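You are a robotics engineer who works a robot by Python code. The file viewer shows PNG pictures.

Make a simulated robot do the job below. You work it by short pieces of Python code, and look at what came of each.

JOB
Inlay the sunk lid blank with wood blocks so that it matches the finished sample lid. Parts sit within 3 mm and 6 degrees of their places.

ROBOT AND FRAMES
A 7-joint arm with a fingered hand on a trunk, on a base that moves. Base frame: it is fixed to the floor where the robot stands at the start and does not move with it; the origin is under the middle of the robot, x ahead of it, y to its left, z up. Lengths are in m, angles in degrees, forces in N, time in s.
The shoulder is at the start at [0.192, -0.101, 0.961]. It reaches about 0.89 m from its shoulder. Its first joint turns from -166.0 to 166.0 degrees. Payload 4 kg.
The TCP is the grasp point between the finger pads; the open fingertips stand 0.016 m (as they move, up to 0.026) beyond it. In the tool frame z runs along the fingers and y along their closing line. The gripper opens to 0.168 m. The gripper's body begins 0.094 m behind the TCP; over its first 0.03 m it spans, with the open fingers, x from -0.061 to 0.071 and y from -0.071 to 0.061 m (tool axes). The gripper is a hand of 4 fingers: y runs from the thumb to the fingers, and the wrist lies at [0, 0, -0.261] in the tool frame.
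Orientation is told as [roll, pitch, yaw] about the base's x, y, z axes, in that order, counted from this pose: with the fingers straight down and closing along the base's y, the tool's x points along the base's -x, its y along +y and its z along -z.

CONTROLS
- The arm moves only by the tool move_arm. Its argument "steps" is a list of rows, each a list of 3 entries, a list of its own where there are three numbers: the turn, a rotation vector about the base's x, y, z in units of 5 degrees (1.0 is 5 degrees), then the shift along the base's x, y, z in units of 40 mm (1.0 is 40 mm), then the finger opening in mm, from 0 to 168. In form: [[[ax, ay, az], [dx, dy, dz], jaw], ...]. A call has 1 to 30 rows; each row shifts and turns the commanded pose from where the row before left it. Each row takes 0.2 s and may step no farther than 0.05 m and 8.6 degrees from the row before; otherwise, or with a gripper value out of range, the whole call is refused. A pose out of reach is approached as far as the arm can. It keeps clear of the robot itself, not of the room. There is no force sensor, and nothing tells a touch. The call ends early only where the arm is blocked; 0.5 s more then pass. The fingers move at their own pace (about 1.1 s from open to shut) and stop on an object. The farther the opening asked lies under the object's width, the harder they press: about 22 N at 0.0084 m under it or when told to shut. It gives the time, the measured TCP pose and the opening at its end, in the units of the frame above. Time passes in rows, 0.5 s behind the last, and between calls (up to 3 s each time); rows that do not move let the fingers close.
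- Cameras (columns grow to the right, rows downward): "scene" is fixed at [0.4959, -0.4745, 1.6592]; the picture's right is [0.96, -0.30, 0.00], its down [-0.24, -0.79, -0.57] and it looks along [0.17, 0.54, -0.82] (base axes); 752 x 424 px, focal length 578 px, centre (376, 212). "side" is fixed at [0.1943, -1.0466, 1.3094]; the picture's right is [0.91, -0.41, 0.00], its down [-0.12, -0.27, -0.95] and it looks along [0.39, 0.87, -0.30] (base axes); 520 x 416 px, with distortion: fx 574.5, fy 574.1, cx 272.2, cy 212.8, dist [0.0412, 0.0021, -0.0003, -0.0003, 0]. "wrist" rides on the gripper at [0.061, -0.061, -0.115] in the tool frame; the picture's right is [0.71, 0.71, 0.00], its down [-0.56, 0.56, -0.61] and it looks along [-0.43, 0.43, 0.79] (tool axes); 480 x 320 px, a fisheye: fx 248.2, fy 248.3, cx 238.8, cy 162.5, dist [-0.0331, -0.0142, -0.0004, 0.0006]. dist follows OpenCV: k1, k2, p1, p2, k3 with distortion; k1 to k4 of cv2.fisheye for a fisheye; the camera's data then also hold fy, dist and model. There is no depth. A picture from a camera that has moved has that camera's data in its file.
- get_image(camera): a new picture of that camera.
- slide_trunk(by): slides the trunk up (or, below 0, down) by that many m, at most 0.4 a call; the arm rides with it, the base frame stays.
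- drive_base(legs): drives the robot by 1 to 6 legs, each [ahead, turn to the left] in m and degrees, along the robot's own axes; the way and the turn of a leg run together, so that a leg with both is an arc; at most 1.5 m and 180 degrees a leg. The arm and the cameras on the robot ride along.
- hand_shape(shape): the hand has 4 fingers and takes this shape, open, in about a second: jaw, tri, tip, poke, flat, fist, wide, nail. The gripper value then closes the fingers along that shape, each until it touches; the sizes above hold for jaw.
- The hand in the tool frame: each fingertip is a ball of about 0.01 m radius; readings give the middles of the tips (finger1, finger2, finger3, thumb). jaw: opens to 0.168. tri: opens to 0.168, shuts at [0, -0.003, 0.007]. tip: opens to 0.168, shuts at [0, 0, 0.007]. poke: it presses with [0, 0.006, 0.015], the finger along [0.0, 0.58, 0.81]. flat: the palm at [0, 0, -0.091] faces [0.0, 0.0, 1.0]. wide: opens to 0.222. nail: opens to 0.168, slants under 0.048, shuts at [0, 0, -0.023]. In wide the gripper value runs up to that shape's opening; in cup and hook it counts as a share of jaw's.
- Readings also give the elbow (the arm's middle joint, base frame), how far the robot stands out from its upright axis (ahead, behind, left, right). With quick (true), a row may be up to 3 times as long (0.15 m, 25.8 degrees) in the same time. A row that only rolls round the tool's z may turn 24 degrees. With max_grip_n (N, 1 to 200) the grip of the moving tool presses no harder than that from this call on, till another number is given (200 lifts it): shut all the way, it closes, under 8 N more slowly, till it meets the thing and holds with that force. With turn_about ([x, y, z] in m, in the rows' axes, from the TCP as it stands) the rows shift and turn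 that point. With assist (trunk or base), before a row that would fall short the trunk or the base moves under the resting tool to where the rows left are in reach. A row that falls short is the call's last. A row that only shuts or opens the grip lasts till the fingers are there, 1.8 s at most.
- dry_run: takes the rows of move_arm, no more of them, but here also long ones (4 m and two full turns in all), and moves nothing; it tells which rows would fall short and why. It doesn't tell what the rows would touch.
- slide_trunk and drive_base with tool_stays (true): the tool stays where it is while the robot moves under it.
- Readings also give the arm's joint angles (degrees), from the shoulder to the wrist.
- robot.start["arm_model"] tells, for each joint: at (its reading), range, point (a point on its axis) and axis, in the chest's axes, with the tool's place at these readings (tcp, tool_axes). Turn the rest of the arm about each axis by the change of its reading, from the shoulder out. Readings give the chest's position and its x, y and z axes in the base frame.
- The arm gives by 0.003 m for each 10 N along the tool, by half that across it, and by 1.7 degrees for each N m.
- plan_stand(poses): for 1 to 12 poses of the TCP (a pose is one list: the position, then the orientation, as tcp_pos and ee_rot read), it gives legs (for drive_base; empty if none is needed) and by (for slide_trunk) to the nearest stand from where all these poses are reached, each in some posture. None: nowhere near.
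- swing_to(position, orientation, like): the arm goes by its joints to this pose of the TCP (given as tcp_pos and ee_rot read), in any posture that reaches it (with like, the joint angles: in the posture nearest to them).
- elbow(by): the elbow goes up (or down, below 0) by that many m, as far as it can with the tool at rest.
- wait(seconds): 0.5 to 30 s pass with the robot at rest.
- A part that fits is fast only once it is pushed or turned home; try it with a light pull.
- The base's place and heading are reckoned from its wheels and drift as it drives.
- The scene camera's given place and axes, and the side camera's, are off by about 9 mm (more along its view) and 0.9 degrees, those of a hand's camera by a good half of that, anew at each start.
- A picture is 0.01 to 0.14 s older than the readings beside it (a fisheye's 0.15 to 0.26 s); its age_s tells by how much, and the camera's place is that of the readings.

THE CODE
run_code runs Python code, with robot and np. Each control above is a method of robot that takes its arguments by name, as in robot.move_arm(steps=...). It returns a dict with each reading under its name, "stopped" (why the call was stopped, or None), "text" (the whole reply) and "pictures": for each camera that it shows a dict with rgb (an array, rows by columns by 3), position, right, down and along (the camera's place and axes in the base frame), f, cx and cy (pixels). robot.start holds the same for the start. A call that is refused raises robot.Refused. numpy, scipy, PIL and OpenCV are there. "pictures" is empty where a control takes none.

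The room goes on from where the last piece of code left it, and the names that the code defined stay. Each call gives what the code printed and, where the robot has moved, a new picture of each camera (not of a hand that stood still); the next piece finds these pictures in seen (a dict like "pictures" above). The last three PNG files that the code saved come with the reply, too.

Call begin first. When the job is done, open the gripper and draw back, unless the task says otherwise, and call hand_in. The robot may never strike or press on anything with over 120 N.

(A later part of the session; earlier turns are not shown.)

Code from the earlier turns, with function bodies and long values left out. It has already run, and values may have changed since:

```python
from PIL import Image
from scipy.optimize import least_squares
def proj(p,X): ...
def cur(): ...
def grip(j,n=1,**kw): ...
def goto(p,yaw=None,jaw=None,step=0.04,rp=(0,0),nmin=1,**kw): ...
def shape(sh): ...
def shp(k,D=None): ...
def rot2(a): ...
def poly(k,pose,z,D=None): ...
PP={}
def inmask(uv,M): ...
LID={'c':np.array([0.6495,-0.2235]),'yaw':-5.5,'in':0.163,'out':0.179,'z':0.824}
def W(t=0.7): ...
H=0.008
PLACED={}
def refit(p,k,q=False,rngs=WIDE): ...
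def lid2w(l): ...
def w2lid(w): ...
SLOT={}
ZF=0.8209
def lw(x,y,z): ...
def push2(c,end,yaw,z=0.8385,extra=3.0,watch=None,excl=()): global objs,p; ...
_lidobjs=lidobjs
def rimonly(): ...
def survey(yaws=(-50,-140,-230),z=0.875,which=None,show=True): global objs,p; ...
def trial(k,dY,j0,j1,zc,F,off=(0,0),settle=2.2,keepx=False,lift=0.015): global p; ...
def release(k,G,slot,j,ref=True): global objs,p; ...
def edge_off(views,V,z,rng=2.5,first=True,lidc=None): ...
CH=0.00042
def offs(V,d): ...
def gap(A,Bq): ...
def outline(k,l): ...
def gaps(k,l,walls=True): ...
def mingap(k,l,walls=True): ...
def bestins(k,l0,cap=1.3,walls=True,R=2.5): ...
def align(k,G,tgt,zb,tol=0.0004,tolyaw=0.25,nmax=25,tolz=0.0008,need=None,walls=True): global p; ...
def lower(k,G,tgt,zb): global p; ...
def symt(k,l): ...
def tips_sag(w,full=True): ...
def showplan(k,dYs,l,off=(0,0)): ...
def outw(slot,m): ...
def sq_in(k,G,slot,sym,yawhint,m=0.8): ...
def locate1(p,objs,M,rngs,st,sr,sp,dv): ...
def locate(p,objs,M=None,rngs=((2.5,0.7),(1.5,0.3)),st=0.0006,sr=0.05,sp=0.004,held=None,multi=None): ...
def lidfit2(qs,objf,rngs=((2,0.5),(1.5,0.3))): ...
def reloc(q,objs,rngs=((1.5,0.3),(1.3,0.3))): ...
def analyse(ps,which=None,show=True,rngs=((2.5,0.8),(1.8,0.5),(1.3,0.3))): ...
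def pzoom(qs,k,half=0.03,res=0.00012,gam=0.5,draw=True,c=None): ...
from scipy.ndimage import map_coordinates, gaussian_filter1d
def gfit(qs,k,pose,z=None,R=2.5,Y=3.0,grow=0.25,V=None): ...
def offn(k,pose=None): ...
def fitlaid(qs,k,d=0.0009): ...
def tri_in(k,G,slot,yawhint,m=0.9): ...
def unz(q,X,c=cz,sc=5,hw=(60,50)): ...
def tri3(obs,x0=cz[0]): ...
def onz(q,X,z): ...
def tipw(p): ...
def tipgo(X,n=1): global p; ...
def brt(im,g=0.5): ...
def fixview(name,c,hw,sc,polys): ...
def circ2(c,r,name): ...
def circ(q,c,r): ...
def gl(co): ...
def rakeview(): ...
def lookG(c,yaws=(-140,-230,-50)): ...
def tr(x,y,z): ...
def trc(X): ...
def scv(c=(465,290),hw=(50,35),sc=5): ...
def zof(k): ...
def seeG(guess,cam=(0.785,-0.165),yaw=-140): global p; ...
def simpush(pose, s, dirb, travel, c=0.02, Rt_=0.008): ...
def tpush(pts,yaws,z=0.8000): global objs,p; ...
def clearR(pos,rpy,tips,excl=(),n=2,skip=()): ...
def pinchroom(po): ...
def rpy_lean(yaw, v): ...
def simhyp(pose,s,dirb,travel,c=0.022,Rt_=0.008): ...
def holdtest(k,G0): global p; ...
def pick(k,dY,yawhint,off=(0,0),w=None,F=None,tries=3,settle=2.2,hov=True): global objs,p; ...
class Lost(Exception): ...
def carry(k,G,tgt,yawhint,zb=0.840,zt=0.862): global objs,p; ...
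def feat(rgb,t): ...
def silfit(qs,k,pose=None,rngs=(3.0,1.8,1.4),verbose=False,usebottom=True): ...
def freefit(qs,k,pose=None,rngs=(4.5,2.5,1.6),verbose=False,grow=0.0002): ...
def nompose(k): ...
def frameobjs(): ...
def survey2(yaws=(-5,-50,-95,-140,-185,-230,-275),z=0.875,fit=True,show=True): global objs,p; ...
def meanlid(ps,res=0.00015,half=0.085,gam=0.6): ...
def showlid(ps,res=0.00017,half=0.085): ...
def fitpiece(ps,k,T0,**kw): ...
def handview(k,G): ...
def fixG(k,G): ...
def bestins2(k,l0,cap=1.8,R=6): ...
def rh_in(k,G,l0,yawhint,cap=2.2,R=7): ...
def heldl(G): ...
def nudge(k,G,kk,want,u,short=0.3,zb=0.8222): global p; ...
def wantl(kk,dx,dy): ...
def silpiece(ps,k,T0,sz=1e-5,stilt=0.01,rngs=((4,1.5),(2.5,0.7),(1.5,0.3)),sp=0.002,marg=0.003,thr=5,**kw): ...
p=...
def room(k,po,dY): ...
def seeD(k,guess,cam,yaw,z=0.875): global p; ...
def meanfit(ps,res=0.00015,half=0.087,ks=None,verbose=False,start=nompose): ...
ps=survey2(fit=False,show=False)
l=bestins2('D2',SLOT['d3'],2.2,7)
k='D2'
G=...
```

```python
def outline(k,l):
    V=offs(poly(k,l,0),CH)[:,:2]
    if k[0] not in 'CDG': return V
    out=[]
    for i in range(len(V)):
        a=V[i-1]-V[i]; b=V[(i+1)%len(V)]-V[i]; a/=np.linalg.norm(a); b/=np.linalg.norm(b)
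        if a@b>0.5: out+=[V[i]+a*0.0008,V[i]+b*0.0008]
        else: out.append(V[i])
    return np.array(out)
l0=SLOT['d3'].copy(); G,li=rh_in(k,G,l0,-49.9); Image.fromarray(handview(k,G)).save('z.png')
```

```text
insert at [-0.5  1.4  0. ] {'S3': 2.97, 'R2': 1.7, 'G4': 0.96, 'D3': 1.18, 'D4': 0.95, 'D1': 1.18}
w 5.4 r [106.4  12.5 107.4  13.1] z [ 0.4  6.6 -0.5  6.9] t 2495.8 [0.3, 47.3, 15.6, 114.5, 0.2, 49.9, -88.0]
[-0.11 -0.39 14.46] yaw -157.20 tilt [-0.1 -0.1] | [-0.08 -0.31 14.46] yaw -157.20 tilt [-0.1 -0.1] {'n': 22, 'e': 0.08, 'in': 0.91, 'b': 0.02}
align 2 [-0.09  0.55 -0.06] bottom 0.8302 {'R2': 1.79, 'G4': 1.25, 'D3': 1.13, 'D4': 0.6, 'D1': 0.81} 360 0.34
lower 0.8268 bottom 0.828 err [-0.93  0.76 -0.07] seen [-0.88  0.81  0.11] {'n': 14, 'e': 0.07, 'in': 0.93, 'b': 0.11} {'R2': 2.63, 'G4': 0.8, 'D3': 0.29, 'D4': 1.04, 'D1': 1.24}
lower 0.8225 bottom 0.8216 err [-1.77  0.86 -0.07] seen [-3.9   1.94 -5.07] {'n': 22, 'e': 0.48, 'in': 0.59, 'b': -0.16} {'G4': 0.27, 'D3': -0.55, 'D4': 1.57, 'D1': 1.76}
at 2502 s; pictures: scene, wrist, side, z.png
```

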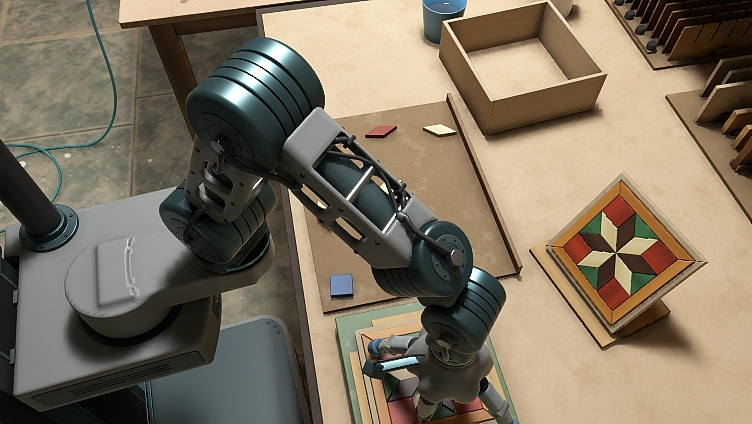

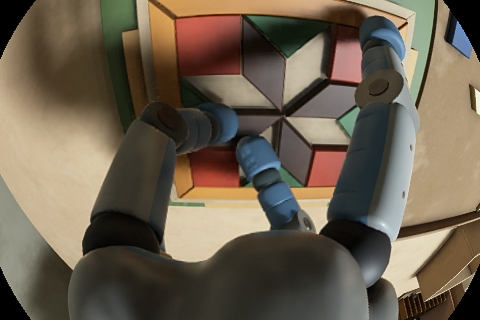

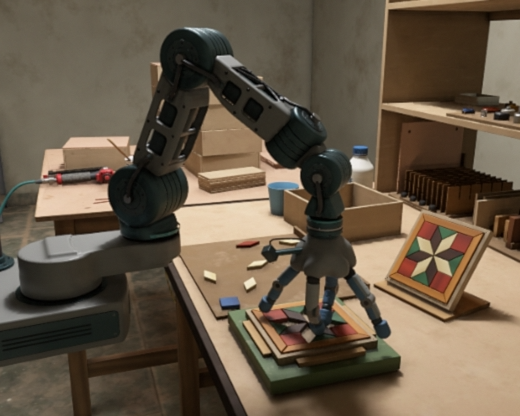

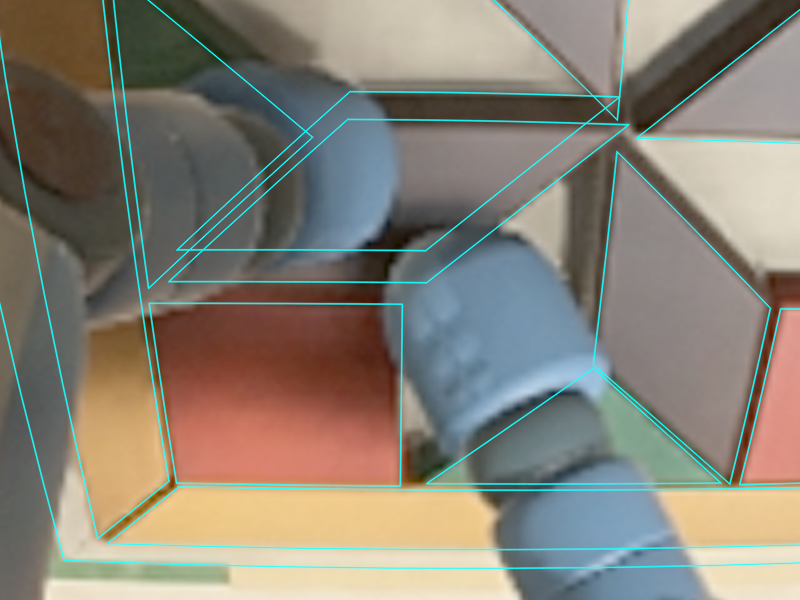

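```python
lf=SLOT['d3']+[0.0009,-0.0007,0]; print(gaps(k,lf)); fin=lid2w(lf); align(k,G,fin,0.8222,tol=0.0004,nmax=8,tolz=0.0006)
release(k,G,'d3',16,ref=False); ps=survey2(fit=False,show=False); meanfit(ps); showlid(ps)
def holes():
    for i in range(4):
        s='c%d'%i
        if s in PLACED.values(): continue
        best=None
        for dx in np.arange(-2,2.01,0.125):
            for dy in np.arange(-2,2.01,0.125):
                l=SLOT[s]+[dx/1000,dy/1000,0]; g=sorted(gaps('C1',l).values()); sc_=g[0]+0.1*(g[1]+g[2])
                if best is None or sc_>best[0]: best=(sc_,l)
        print(s,np.round((best[1]-SLOT[s])[:2]*1000,2),gaps('C1',best[1]))
holes()
```

```text
{'S3': 0.84, 'R2': 0.34, 'G4': 0.41, 'D3': 2.65, 'D4': 1.5}
align 7 [0.05 0.17 0.19] bottom 0.8224 {'S3': 1.05, 'R2': 0.19, 'G4': 0.55, 'D3': 2.52, 'D4': 1.45} 349 0.33
 open w 15.8 r [124.3  18.  124.6  17.7] z [-12.6   6.9 -12.2   7.3] t 2512.7
lid [ 0.6462 -0.2254] -4.93 from start [-3.2 -2.9] 0.49 [[1.1, 0.7, -0.6], [-0.4, -0.8, -1.0], [0.4, -0.6, 0.1], [-0.5, 0.2, -1.1], [-0.6, -1.0, -0.6], [-0.6, 0.6, -0.7], [0.6, 0.8, 0.7]]
[0.18, 0.19, 0.18, 0.15, 0.16, 0.14, 0.2]
S2 s1 [ 0.29  0.43 -0.02] {'n': 953, 'e': 0.14, 'in': 0.95}
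S1 s0 [ 0.28 -0.14 -0.02] {'n': 965, 'e': 0.16, 'in': 0.92}
S4 s2 [-0.3   0.82 -0.1 ] {'n': 932, 'e': 0.15, 'in': 0.96}
S3 s3 [ 0.18 -0.34  0.  ] {'n': 771, 'e': 0.22, 'in': 0.81}
R3 r0 [0.47 0.47 0.97] |0.66| size -0.28 n 16 rms 0.23 
R2 r3 [ 0.59 -0.1   0.6 ] |0.60| size -0.34 n 16 rms 0.15 
R4 r2 [-0.84 -0.24  0.55] |0.87| size -0.37 n 16 rms 0.2 
R1 r1 [-0.54  0.71 -0.06] |0.89| size -0.2 n 16 rms 0.14 
G2 g1 [ 0.47  0.6  -0.3 ] |0.76| size 0.02 n 12 rms 0.09 
G3 g2 [-0.51 -0.74 -0.12] |0.90| size 0.07 n 12 rms 0.18 
G4 g3 [ 0.69 -0.5   0.42] |0.85| size -0.0 n 12 rms 0.34 
G1 g0 [ 0.41  0.79 -0.35] |0.89| size 0.01 n 12 rms 0.08 
D3 d2 [-1.82 -0.6   1.46] |1.92| size -0.73 n 16 rms 0.31 
D4 d0 [ 1.41 -0.06  1.03] |1.41| size -0.76 n 16 rms 0.14 
D1 d1 [0.81 1.95 1.88] |2.11| size -0.59 n 16 rms 0.21 
D2 d3 [ 1.59 -1.09  0.09] |1.93| size -0.88 n 14 rms 0.04 
c0 [1.12 0.75] {'S2': 0.85, 'R3': -0.57, 'G2': 1.07, 'D4': 0.91, 'D1': -0.48}
c1 [0.13 0.5 ] {'S4': 1.56, 'R1': 0.58, 'G3': 2.11, 'D3': 0.54, 'D1': 1.58}
Traceback (most recent call last):
  File "code172", line 13, in <module>
    holes()
    ~~~~~^^
  File "code172", line 10, in holes
    l=SLOT[s]+[dx/1000,dy/1000,0]; g=sorted(gaps('C1',l).values()); sc_=g[0]+0.1*(g[1]+g[2])
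                                                                                       ~^^^
IndexError: list index out of range
at 2533 s; pictures: scene, wrist, side, s.png
```

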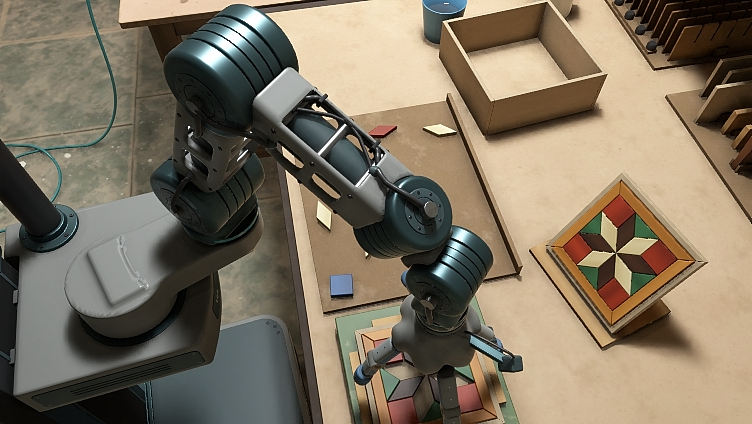

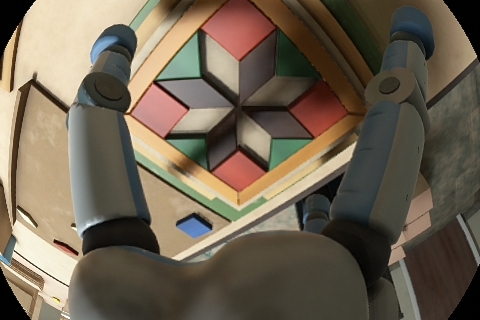

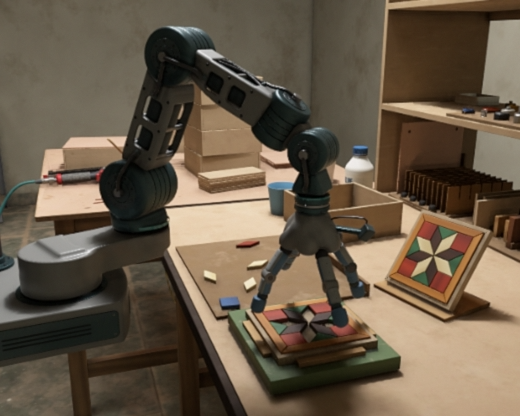

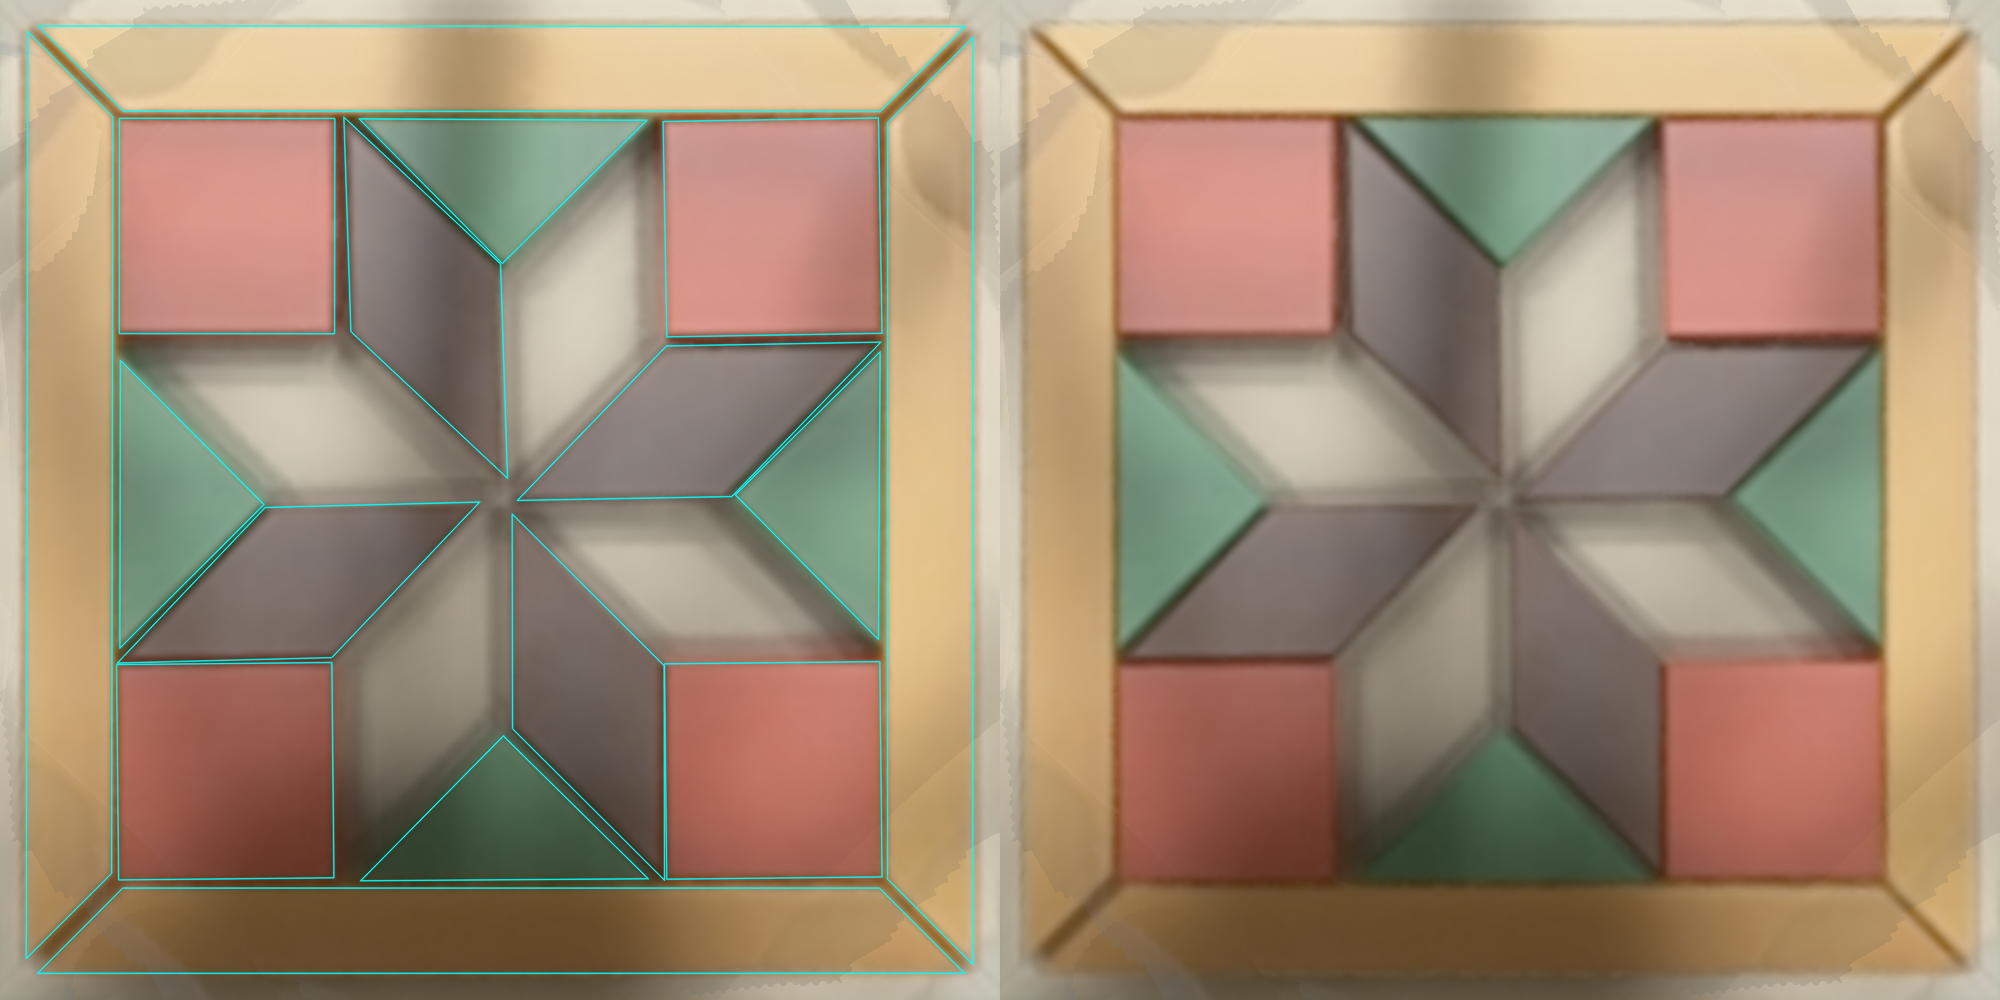

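```python
PP['D3']=lid2w(wantl('D3',-1.3,-0.5)+[0,0,0.7]); PP['D1']=lid2w(wantl('D1',0.8,1.2)+[0,0,0.8]); PP['D2']=lid2w(wantl('D2',1.3,-0.9))
goto(np.r_[LID['c'],0.88],-275); shape('poke'); grip(0,max_grip_n=3); W(1.5)
dk=('D1','D2','D3','D4')
push2((13.6,32.6),(5.4,35.9),-275,extra=1.0,excl=dk+('G2',))
push2((33.8,-13.2),(36.0,-20.8),-185,extra=1.0,excl=dk+('R2',))
push2((13.2,34.0),(20.8,37.0),-95,extra=1.0,excl=dk+('R3',))
push2((32.6,-13.3),(35.7,-5.6),-27.4,extra=1.0,excl=dk+('G1',))
```

```text
down [14.0912 32.598   0.8379]
  at [12.1592 34.0329  0.8376] cmd [11.8 33.5] [0.3 0.2 6.9]
  at [ 9.261  34.7029  0.8376] cmd [ 9.3 34.2] [0.3 0.2 6.9]
  at [ 7.3678 35.1977  0.8375] cmd [ 7.  34.9] [0.3 0.2 6.9]
  at [ 5.5771 35.5535  0.8375] cmd [ 5.  35.6] [0.3 0.2 6.9]
  at [ 4.9078 35.7044  0.8376] cmd [ 4.8 35.9] [0.3 0.2 6.9]
 down [ 33.4772 -11.9502   0.8383]
  at [ 34.8505 -15.3096   0.8393] cmd [ 34.2 -14.4] [-0.1 -0.7  5.9]
  at [ 34.3443 -17.6302   0.8392] cmd [ 34.7 -16.8] [-0.1 -0.7  5.9]
  at [ 35.1078 -19.0888   0.839 ] cmd [ 35.8 -19. ] [-0.1 -0.7  5.9]
  at [ 36.2887 -20.9095   0.8391] cmd [ 36.7 -20.7] [-0.1 -0.7  5.9]
 down [13.059  34.5617  0.839 ]
  at [15.2191 35.1835  0.839 ] cmd [15.4 35.3] [-0.1 -0.7  5.9]
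  at [17.5521 35.84    0.839 ] cmd [17.8 36.1] [-0.1 -0.7  5.9]
  at [19.4142 36.6865  0.839 ] cmd [20.2 36.9] [-0.1 -0.7  5.9]
  at [21.5869 37.4069  0.8398] cmd [21.6 37.2] [-0.1 -0.7  5.9]
 down [ 32.0538 -13.0658   0.8393]
  at [ 33.6449 -11.331    0.8391] cmd [ 33.2 -10.8] [-0.1 -0.7  5.9]
  at [34.1164 -9.313   0.8381] cmd [34.  -8.5] [-0.1 -0.7  5.9]
  at [34.7185 -6.4793  0.839 ] cmd [35.  -6.2] [-0.1 -0.7  5.9]
  at [35.885  -5.7342  0.8389] cmd [36.  -5.3] [-0.1 -0.7  5.9]
at 2602 s; pictures: scene, wrist, side
```

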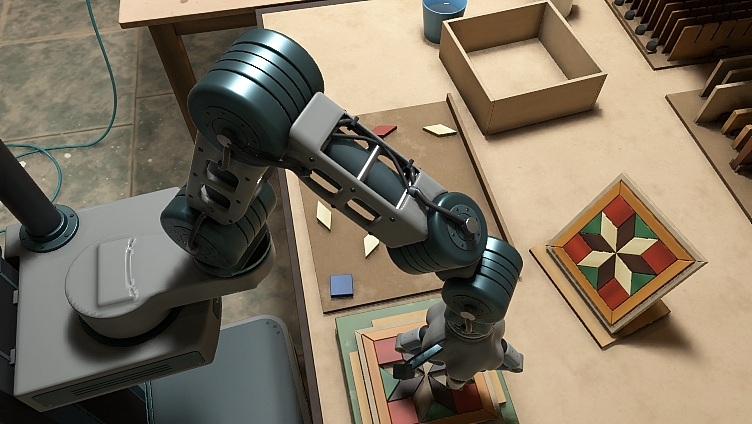

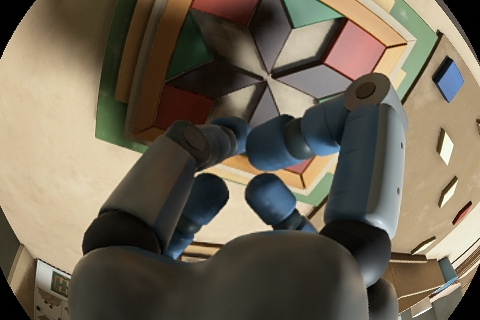

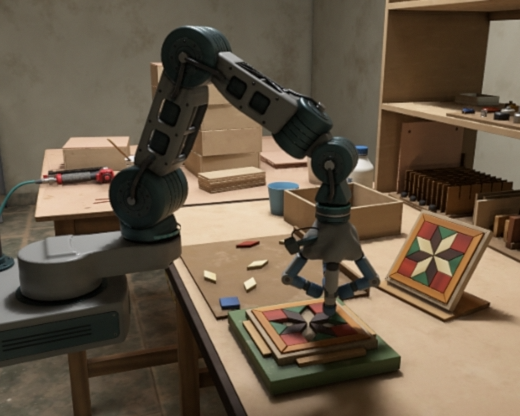

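```python
goto(np.r_[cur()[0][:2],0.88]); shape('tip'); grip(168,max_grip_n=200)
ps=survey2(fit=False,show=False); meanfit(ps); showlid(ps)
def holewalls(ps,s):
    l=SLOT[s]; V=offs(poly('C1',l,0),CH)[:,:2]; ts=np.arange(-1.8,3.6,0.05); res=[]
    for e in range(4):
        a,b=V[e],V[(e+1)%4]; Ln=np.linalg.norm(b-a); d=(b-a)/Ln; n=np.array([d[1],-d[0]]); row=[]
        for s0,s1 in ((0.006,0.018),(0.019,0.031)):
            vals=[]
            for q in ps:
                Xl=a+np.linspace(s0,s1,12)[:,None,None]*d+ts[None,:,None]/1000*n; Xw=Xl.reshape(-1,2)@rot2(LID['yaw']).T+LID['c']; X=np.c_[Xw,np.full(len(Xw),ZF+H-0.0003)]
                v=q['C']['position']-X.mean(0); tn=v[:2]@(rot2(LID['yaw'])@n)/v[2]
                uv=proj(q['C'],X)
                if tn<0.02 or not inmask(uv[::7],q['M']).all(): continue
                pf=np.stack([map_coordinates(q['rgb'][...,c].astype(np.float32),uv.T[::-1],order=1,mode='nearest').reshape(12,-1).mean(0) for c in range(3)],1)
                g=np.linalg.norm(gaussian_filter1d(pf,4,axis=0,order=1),axis=1); vals.append(ts[10+np.argmax(g[10:-10])])
            row.append(np.median(vals) if vals else np.nan); 
        res.append((n,row,len(vals)))
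    return res
HC={}
def holes2(ps):
    for i in range(4):
        s='c%d'%i
        if s in PLACED.values(): continue
        r=holewalls(ps,s); w_=[np.nanmean(x[1]) for x in r]; c=np.linalg.solve(np.array([r[0][0],r[1][0]]),[(w_[0]-w_[2])/2,(w_[1]-w_[3])/2]); HC[s]=SLOT[s]+np.r_[c/1000,0]
        print(s,[(np.round(x[0],1).tolist(),np.round(x[1],2).tolist(),x[2]) for x in r],'play',round(w_[0]+w_[2],2),round(w_[1]+w_[3],2),'centre',c.round(2),gaps('C1',HC[s]))
holes2(ps)
```

```text
lid [ 0.6461 -0.2255] -4.91 from start [-3.2 -2.9] 0.52 [[-0.2, 0.4, -0.6], [0.1, -0.7, 0.1], [0.6, 0.6, 0.2], [-0.0, 0.9, -0.3], [0.1, 0.5, 0.1], [-0.3, -1.8, 0.7], [-0.2, 0.2, -0.6]]
[0.21, 0.14, 0.17, 0.14, 0.19, 0.15, 0.19]
S2 s1 [0.43 0.44 0.01] {'n': 946, 'e': 0.13, 'in': 0.95}
S1 s0 [ 0.29 -0.09 -0.06] {'n': 973, 'e': 0.12, 'in': 0.95}
S4 s2 [-0.32  0.9  -0.07] {'n': 920, 'e': 0.14, 'in': 0.96}
S3 s3 [ 0.25 -0.35 -0.  ] {'n': 783, 'e': 0.23, 'in': 0.87}
R3 r0 [0.57 0.56 0.73] |0.80| size -0.34 n 16 rms 0.2 
R2 r3 [ 0.54 -0.19  0.36] |0.57| size -0.37 n 16 rms 0.15 
R4 r2 [-0.79 -0.29  0.65] |0.84| size -0.39 n 16 rms 0.22 
R1 r1 [-0.72  0.72 -0.01] |1.02| size -0.3 n 16 rms 0.03 
G2 g1 [-1.37  0.41 -0.07] |1.43| size 0.31 n 12 rms 0.03 
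G3 g2 [-0.54 -0.84 -0.21] |1.00| size 0.05 n 12 rms 0.09 
G4 g3 [ 1.41 -0.68 -0.19] |1.57| size -0.07 n 12 rms 0.26 
G1 g0 [ 0.42  1.07 -0.3 ] |1.15| size 0.05 n 12 rms 0.11 
D3 d2 [-2.11 -1.07  0.52] |2.37| size -0.84 n 16 rms 0.06 
D4 d0 [1.75 1.14 1.56] |2.09| size -0.84 n 16 rms 0.11 
D1 d1 [ 0.4  -0.79  3.08] |0.89| size 0.52 n 15 rms 0.45 
D2 d3 [ 1.9  -0.75 -1.16] |2.04| size -0.72 n 16 rms 0.23 
c0 [([-0.7, 0.7], [2.2, 2.2], 3), ([-1.0, 0.0], [2.45, 2.4], 3), ([0.7, -0.7], [1.08, 0.98], 2), ([1.0, -0.0], [0.95, 0.75], 3)] play 3.23 3.28 centre [-0.79  0.04] {'S2': 1.58, 'R3': 1.53, 'G2': 1.47, 'D4': 1.16, 'D1': -2.61}
c1 [([-0.7, -0.7], [1.75, 1.33], 2), ([-0.0, -1.0], [1.2, 1.63], 2), ([0.7, 0.7], [0.45, 0.4], 3), ([0.0, 1.0], [-1.25, 0.6], 3)] play 1.96 1.09 centre [ 0.08 -0.87] {'S4': 1.55, 'R1': 1.98, 'G3': 1.17, 'D3': 0.15, 'D1': 0.24}
c2 [([0.7, -0.7], [1.7, 1.65], 2), ([1.0, 0.0], [2.05, 2.0], 3), ([-0.7, 0.7], [1.25, 1.0], 3), ([-1.0, -0.0], [1.65, 1.9], 3)] play 2.8 3.8 centre [ 0.13 -0.26] {'S3': 1.27, 'R4': 1.1, 'G4': 1.96, 'D3': 1.21, 'D1': 2.52, 'D2': 1.91}
c3 [([0.7, 0.7], [1.15, 1.2], 3), ([-0.0, 1.0], [1.25, 0.95], 3), ([-0.7, -0.7], [0.15, 0.25], 2), ([0.0, -1.0], [0.8, 0.48], 2)] play 1.38 1.74 centre [0.46 0.23] {'S1': 0.99, 'R2': 0.71, 'G1': 1.28, 'D4': 0.3, 'D1': 0.68, 'D2': -0.72}
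at 2621 s; pictures: scene, wrist, side, s.png
```

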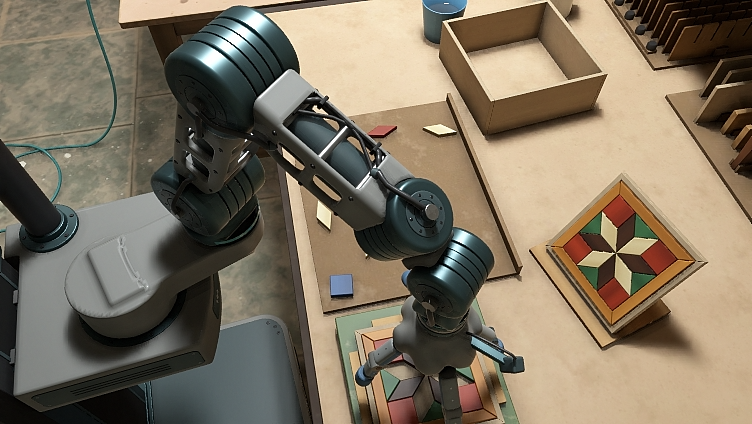

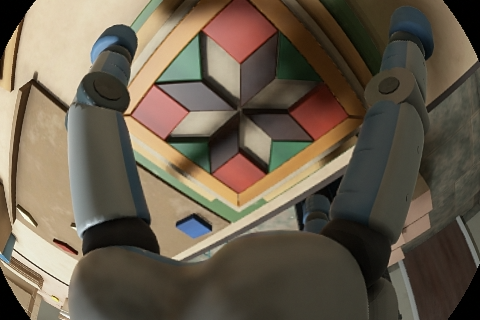

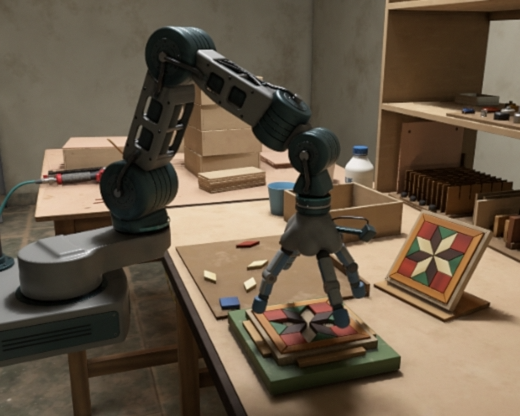

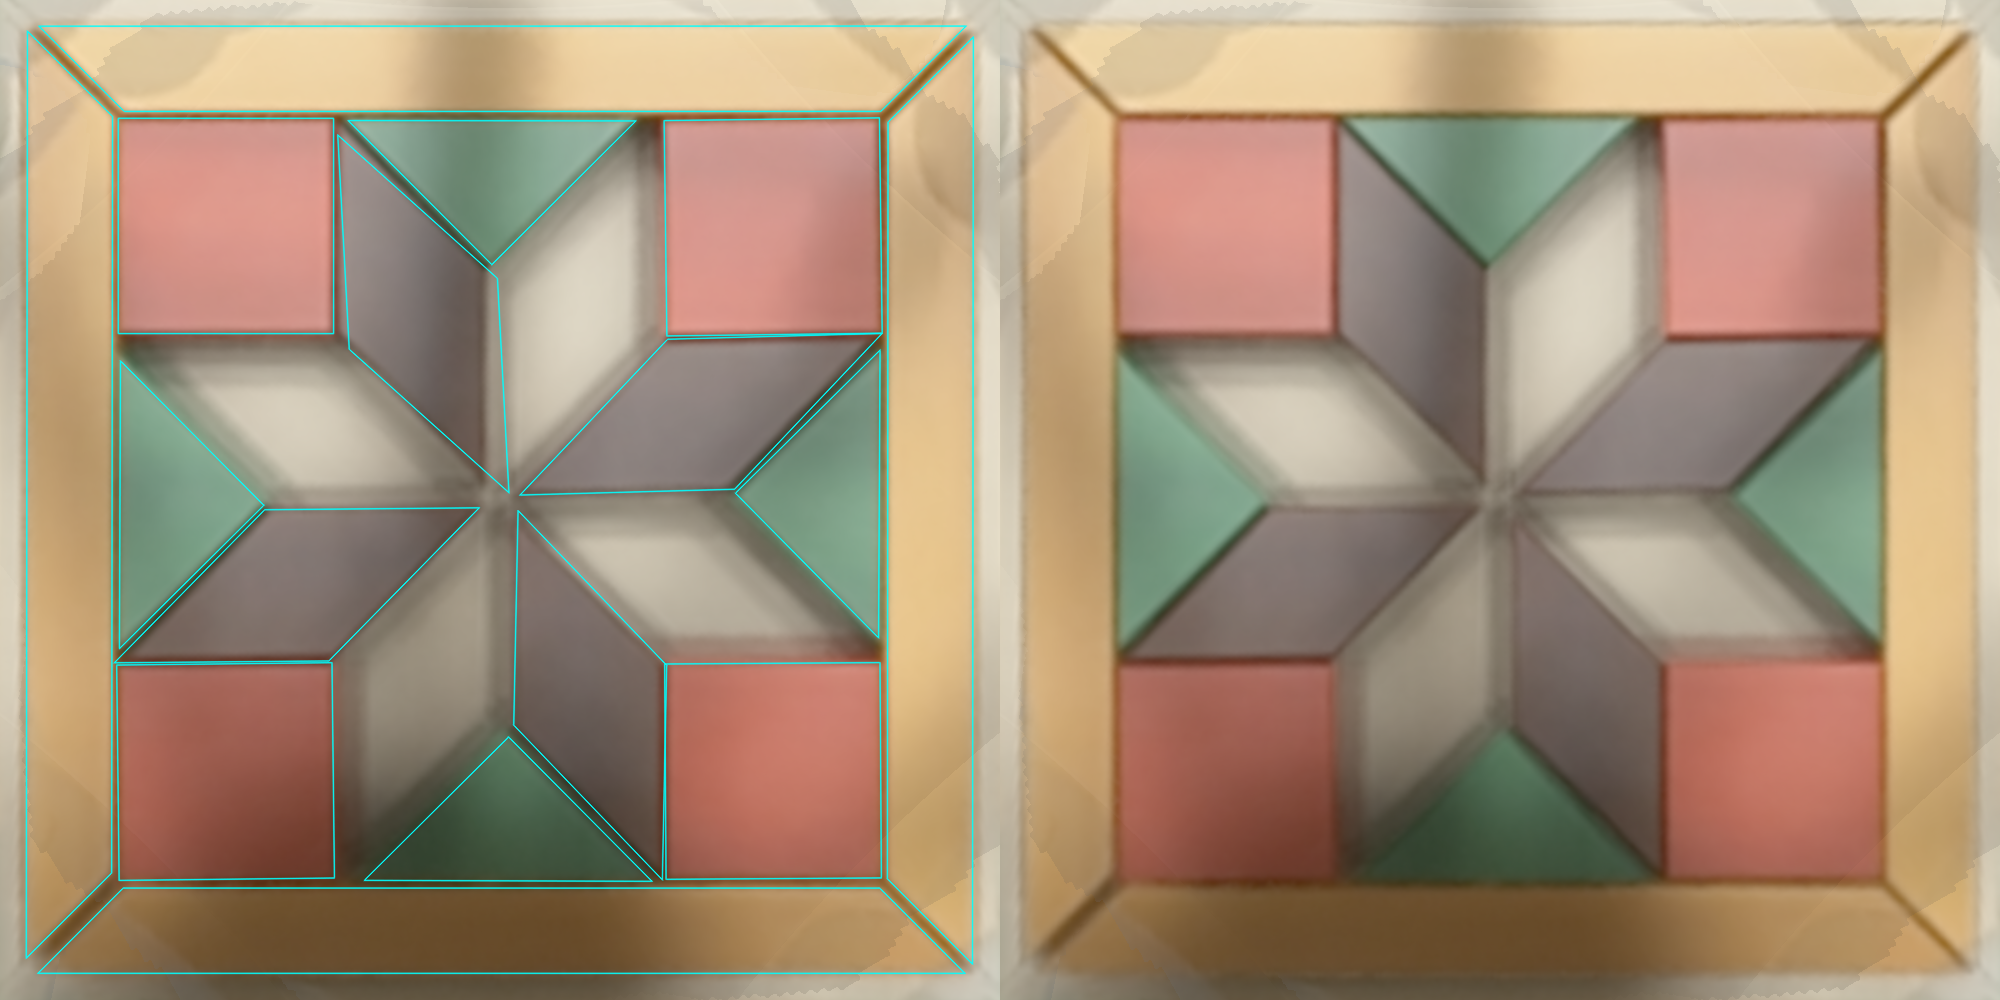

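```python
for kk,v in (('D1',(-1.5,1.0)),('D3',(-1.3,-0.6)),('D4',(1.3,0.4)),('D2',(1.25,-0.7)),('G4',(1.1,-0.5))): PP[kk]=lid2w(wantl(kk,*v))
goto(np.r_[LID['c'],0.88],-230); shape('poke'); grip(0,max_grip_n=3); W(1.5)
push2((31.6,-12.6),(24.4,-15.6),-230,z=0.8373,extra=0.8,excl=dk)
push2((33.8,-13.2),(36.0,-21.5),-185,z=0.8373,extra=0.8,excl=dk+('R2',))
push2((32.6,-13.3),(35.9,-5.7),-27.4,z=0.8373,extra=0.8,excl=dk+('G1',))
push2((-33.8,13.2),(-36.5,21.5),-5,z=0.8373,extra=0.8,excl=dk+('R1',))
goto(np.r_[cur()[0][:2],0.88]); shape('tip'); grip(168,max_grip_n=200)
ps=survey2(fit=False,show=False); meanfit(ps); showlid(ps); holes2(ps)
```

```text
down [ 31.206  -12.2935   0.8377]
  at [ 29.5452 -13.1626   0.8374] cmd [ 29.  -13.4] [ 0.7 -0.1  6.8]
  at [ 26.782  -14.943    0.8384] cmd [ 26.7 -14.5] [ 0.7 -0.1  6.8]
  at [ 24.7094 -15.4784   0.8374] cmd [ 24.3 -15.1] [ 0.7 -0.1  6.8]
  at [ 24.7114 -15.4945   0.8374] cmd [ 24.  -15.2] [ 0.7 -0.1  6.8]
  at [ 24.7182 -15.5061   0.8374] cmd [ 23.7 -15.3] [ 0.7 -0.1  6.8]
  at [ 24.7158 -15.4919   0.8374] cmd [ 23.4 -15.4] [ 0.7 -0.1  6.8]
 down [ 33.7233 -13.3029   0.8365]
  at [ 34.7498 -16.0483   0.8363] cmd [ 34.4 -15.7] [ 0.7 -0.1  6.8]
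  at [ 35.3879 -18.1755   0.8364] cmd [ 35.  -18.1] [ 0.7 -0.1  6.8]
  at [ 34.9865 -20.1287   0.8364] cmd [ 35.4 -20.6] [ 0.7 -0.1  6.8]
  at [ 35.4904 -21.8642   0.8374] cmd [ 36.4 -22. ] [ 0.7 -0.1  6.8]
 down [ 32.19   -12.9266   0.836 ]
  at [ 33.5387 -11.2231   0.8358] cmd [ 33.3 -10.7] [ 0.7 -0.1  6.8]
  at [34.9323 -9.4998  0.8357] cmd [34.3 -8.4] [ 0.7 -0.1  6.8]
  at [35.4096 -7.4755  0.8357] cmd [34.9 -6. ] [ 0.7 -0.1  6.8]
  at [35.7257 -6.1508  0.8365] cmd [35.4 -4.2] [ 0.7 -0.1  6.8]
 down [-34.5613  14.1094   0.8373]
  at [-35.3692  17.2904   0.8371] cmd [-35.2  16.5] [ 0.7 -0.1  6.8]
  at [-35.8428  19.4812   0.8371] cmd [-35.8  18.9] [ 0.7 -0.1  6.8]
  at [-37.0828  20.8801   0.8372] cmd [-36.5  21. ] [ 0.3 -0.1  6.9]
  at [-36.6802  21.5823   0.837 ] cmd [-35.9  21.6] [0.  0.  7.4]
lid [ 0.6462 -0.2248] -4.93 from start [-3.1 -2.3] 0.49 [[0.0, -0.3, 0.2], [0.4, 0.6, 0.9], [-0.4, 1.0, 0.1], [-0.9, -0.3, -0.3], [0.4, 0.0, -0.2], [1.2, 0.2, -0.7], [-0.8, -1.3, 0.0]]
[0.19, 0.14, 0.2, 0.17, 0.2, 0.15, 0.19]
S2 s1 [ 0.23  0.45 -0.04] {'n': 943, 'e': 0.15, 'in': 0.96}
S1 s0 [ 0.29 -0.17 -0.04] {'n': 965, 'e': 0.13, 'in': 0.94}
S4 s2 [-0.31  0.87 -0.08] {'n': 908, 'e': 0.16, 'in': 0.98}
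S3 s3 [ 0.28 -0.33 -0.01] {'n': 782, 'e': 0.23, 'in': 0.87}
R3 r0 [0.6  0.76 0.25] |0.97| size -0.38 n 16 rms 0.17 
R2 r3 [ 0.48 -0.78  0.23] |0.92| size -0.39 n 16 rms 0.25 
R4 r2 [-0.73 -0.27  0.63] |0.78| size -0.31 n 16 rms 0.23 
R1 r1 [-0.73  0.88  0.08] |1.14| size -0.32 n 16 rms 0.05 
G2 g1 [-2.2   0.69 -0.3 ] |2.31| size -0.06 n 12 rms 0.03 
G3 g2 [-0.58 -1.05 -0.17] |1.20| size 0.02 n 12 rms 0.1 
G4 g3 [ 0.52 -0.64 -0.46] |0.82| size -0.11 n 10 rms 0.14 
G1 g0 [ 0.45  2.24 -0.19] |2.28| size 0.03 n 12 rms 0.04 
D3 d2 [-1.44 -0.27  1.9 ] |1.47| size -0.55 n 16 rms 0.19 
D4 d0 [1.94 1.8  0.25] |2.65| size -0.89 n 16 rms 0.1 
D1 d1 [-1.39  1.75  0.6 ] |2.23| size -0.67 n 16 rms 0.12 
D2 d3 [ 0.09  1.04 -1.34] |1.04| size 0.42 n 16 rms 0.4 
c0 [([-0.7, 0.7], [2.2, 2.2], 3), ([-1.0, 0.0], [2.4, 2.4], 3), ([0.7, -0.7], [0.33, 0.48], 2), ([1.0, -0.0], [0.95, 1.15], 3)] play 2.6 3.45 centre [-0.68  0.6 ] {'S2': 1.02, 'R3': 1.59, 'G2': 1.86, 'D3': 2.64, 'D4': 1.21, 'D1': 0.62, 'D2': 1.5}
c1 [([-0.7, -0.7], [2.1, 1.58], 2), ([-0.0, -1.0], [1.15, 1.6], 2), ([0.7, 0.7], [0.45, 0.55], 3), ([0.0, 1.0], [-1.15, -1.2], 3)] play 2.34 0.2 centre [ 0.33 -1.28] {'S4': 1.79, 'R1': 2.53, 'G3': 1.26, 'D3': -1.8, 'D1': 1.14, 'D2': 1.44}
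c2 [([0.7, -0.7], [1.35, 1.18], 2), ([1.0, 0.0], [0.25, 0.15], 3), ([-0.7, 0.7], [1.3, 1.0], 3), ([-1.0, -0.0], [1.45, 1.2], 3)] play 2.41 1.53 centre [-0.56 -0.64] {'S3': 0.86, 'R4': 0.36, 'G4': 1.41, 'D3': 0.94, 'D2': 0.76}
c3 [([0.7, 0.7], [2.15, 2.15], 3), ([-0.0, 1.0], [2.05, 2.0], 3), ([-0.7, -0.7], [2.65, 2.43], 2), ([0.0, -1.0], [1.48, 1.45], 2)] play 4.69 3.49 centre [-0.56  0.28] {'S1': 2.01, 'R2': 1.39, 'G1': 2.85, 'D3': 2.98, 'D4': 1.62, 'D2': -1.49}
at 2704 s; pictures: scene, wrist, side, s.png
```

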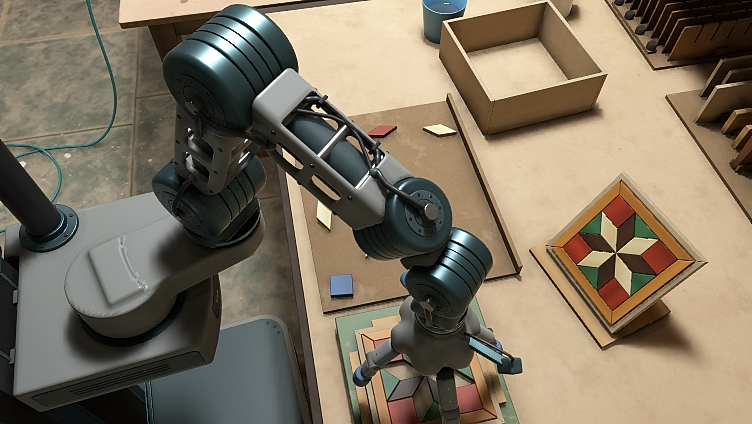

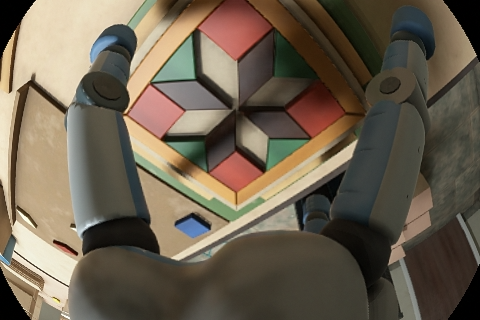

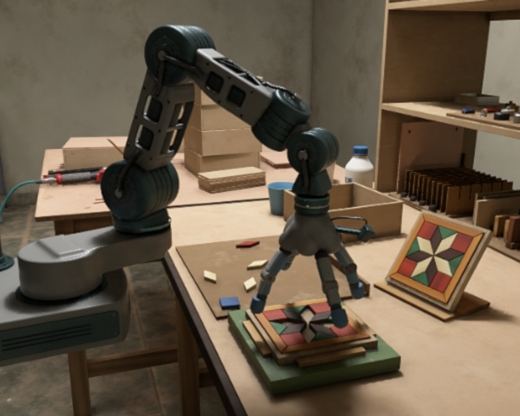

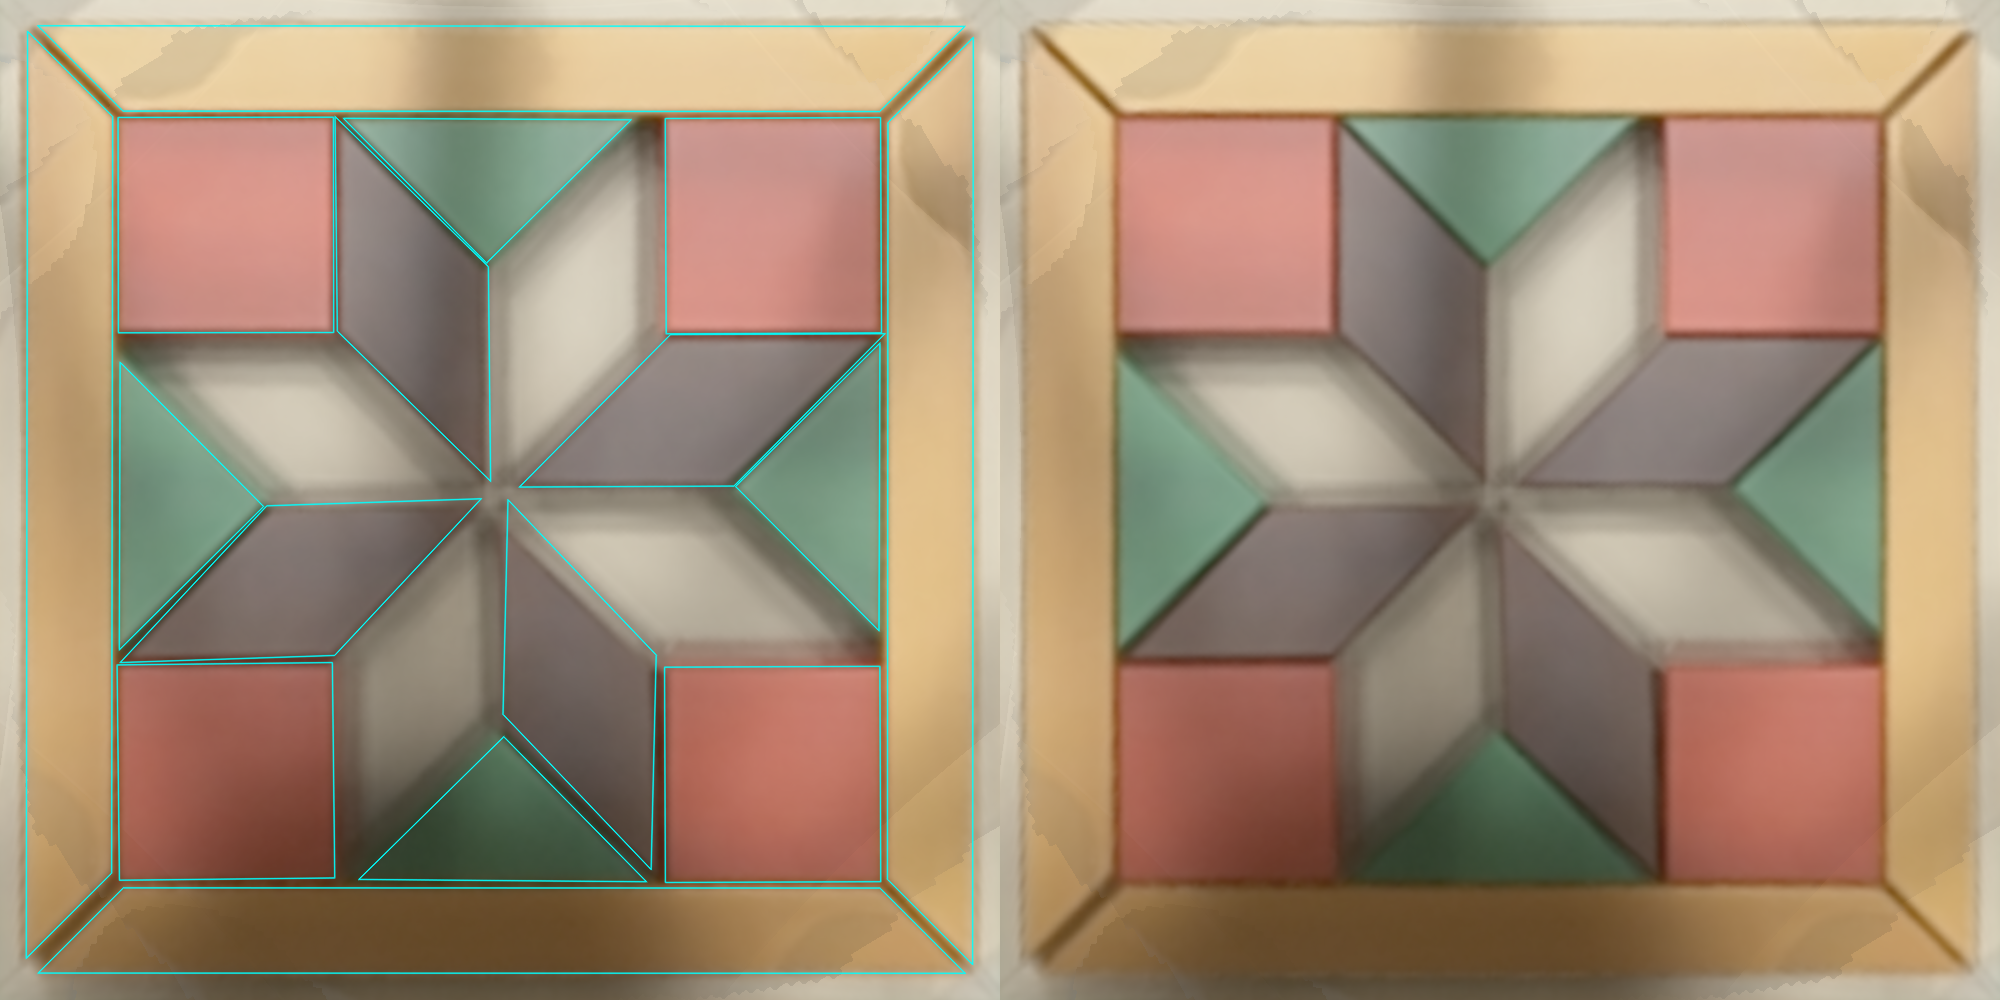

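```python
for kk,v in (('D1',(-1.5,1.2)),('D3',(-1.3,-0.6)),('D4',(1.3,1.5)),('D2',(-0.5,-2.0)),('G4',(0.0,-0.6))): PP[kk]=lid2w(wantl(kk,*v))
def lidobjs(excl=()): return _lidobjs(list(excl)+[kk for kk in PLACED if kk[0]=='D'])
k='C1'; goto(np.r_[LID['c'],0.885],-49.7,jaw=34); G=pick(k,-22.5,-49.7,tries=3); print(G is not None)
if G is not None: G=fixG(k,G); Image.fromarray(handview(k,G)).save('z.png')
```

```text
C1 moved [-0.6  -0.41 -0.41] {'n': 59, 'e': 0.16, 'in': 0.86}
[-33.7, 15.5, 44.6, 76.3, -0.1, 59.2, -21.9]
 down [-2.  -0.2 13.9] w 12.9 r [124.   15.5 124.5  16.3] z [-12.9   7.1 -13.2   6.4] t 2725.4
 moved in closing (piece axes) [-0.19  0.12] 0.59
 shut [-1.19  0.36 14.92] yaw 156.92 tilt [ 0.1 -0. ] w 5.5 r [106.6  12.8 106.9  12.5] z [-0.6  6.9  0.3  7.3] t 2728.4
 lift [0.8457 0.2432 0.8241] [-1.65  1.15 14.92] yaw 158.51 tilt [ 0.1 -0. ] {'n': 35, 'e': 0.17, 'in': 0.77} w 5.5 r [106.6  12.8 106.9  12.4] z [-0.6  6.9  0.3  7.3] t 2730.2 HELD
 test [-1.48  1.15 14.92] yaw 158.54 tilt [ 0.1 -0. ] {'n': 35, 'e': 0.28, 'in': 0.8} w 5.5 r [106.6  12.8 106.9  12.4] z [-0.6  6.9  0.3  7.3] t 2733.9 OK
True
 fixG [-1.41  1.05 14.7 ] yaw 158.58 tilt [ 0.1 -0. ] {'n': 35, 'e': 0.3, 'in': 0.74}
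at 2734 s; pictures: scene, wrist, side, z.png
```

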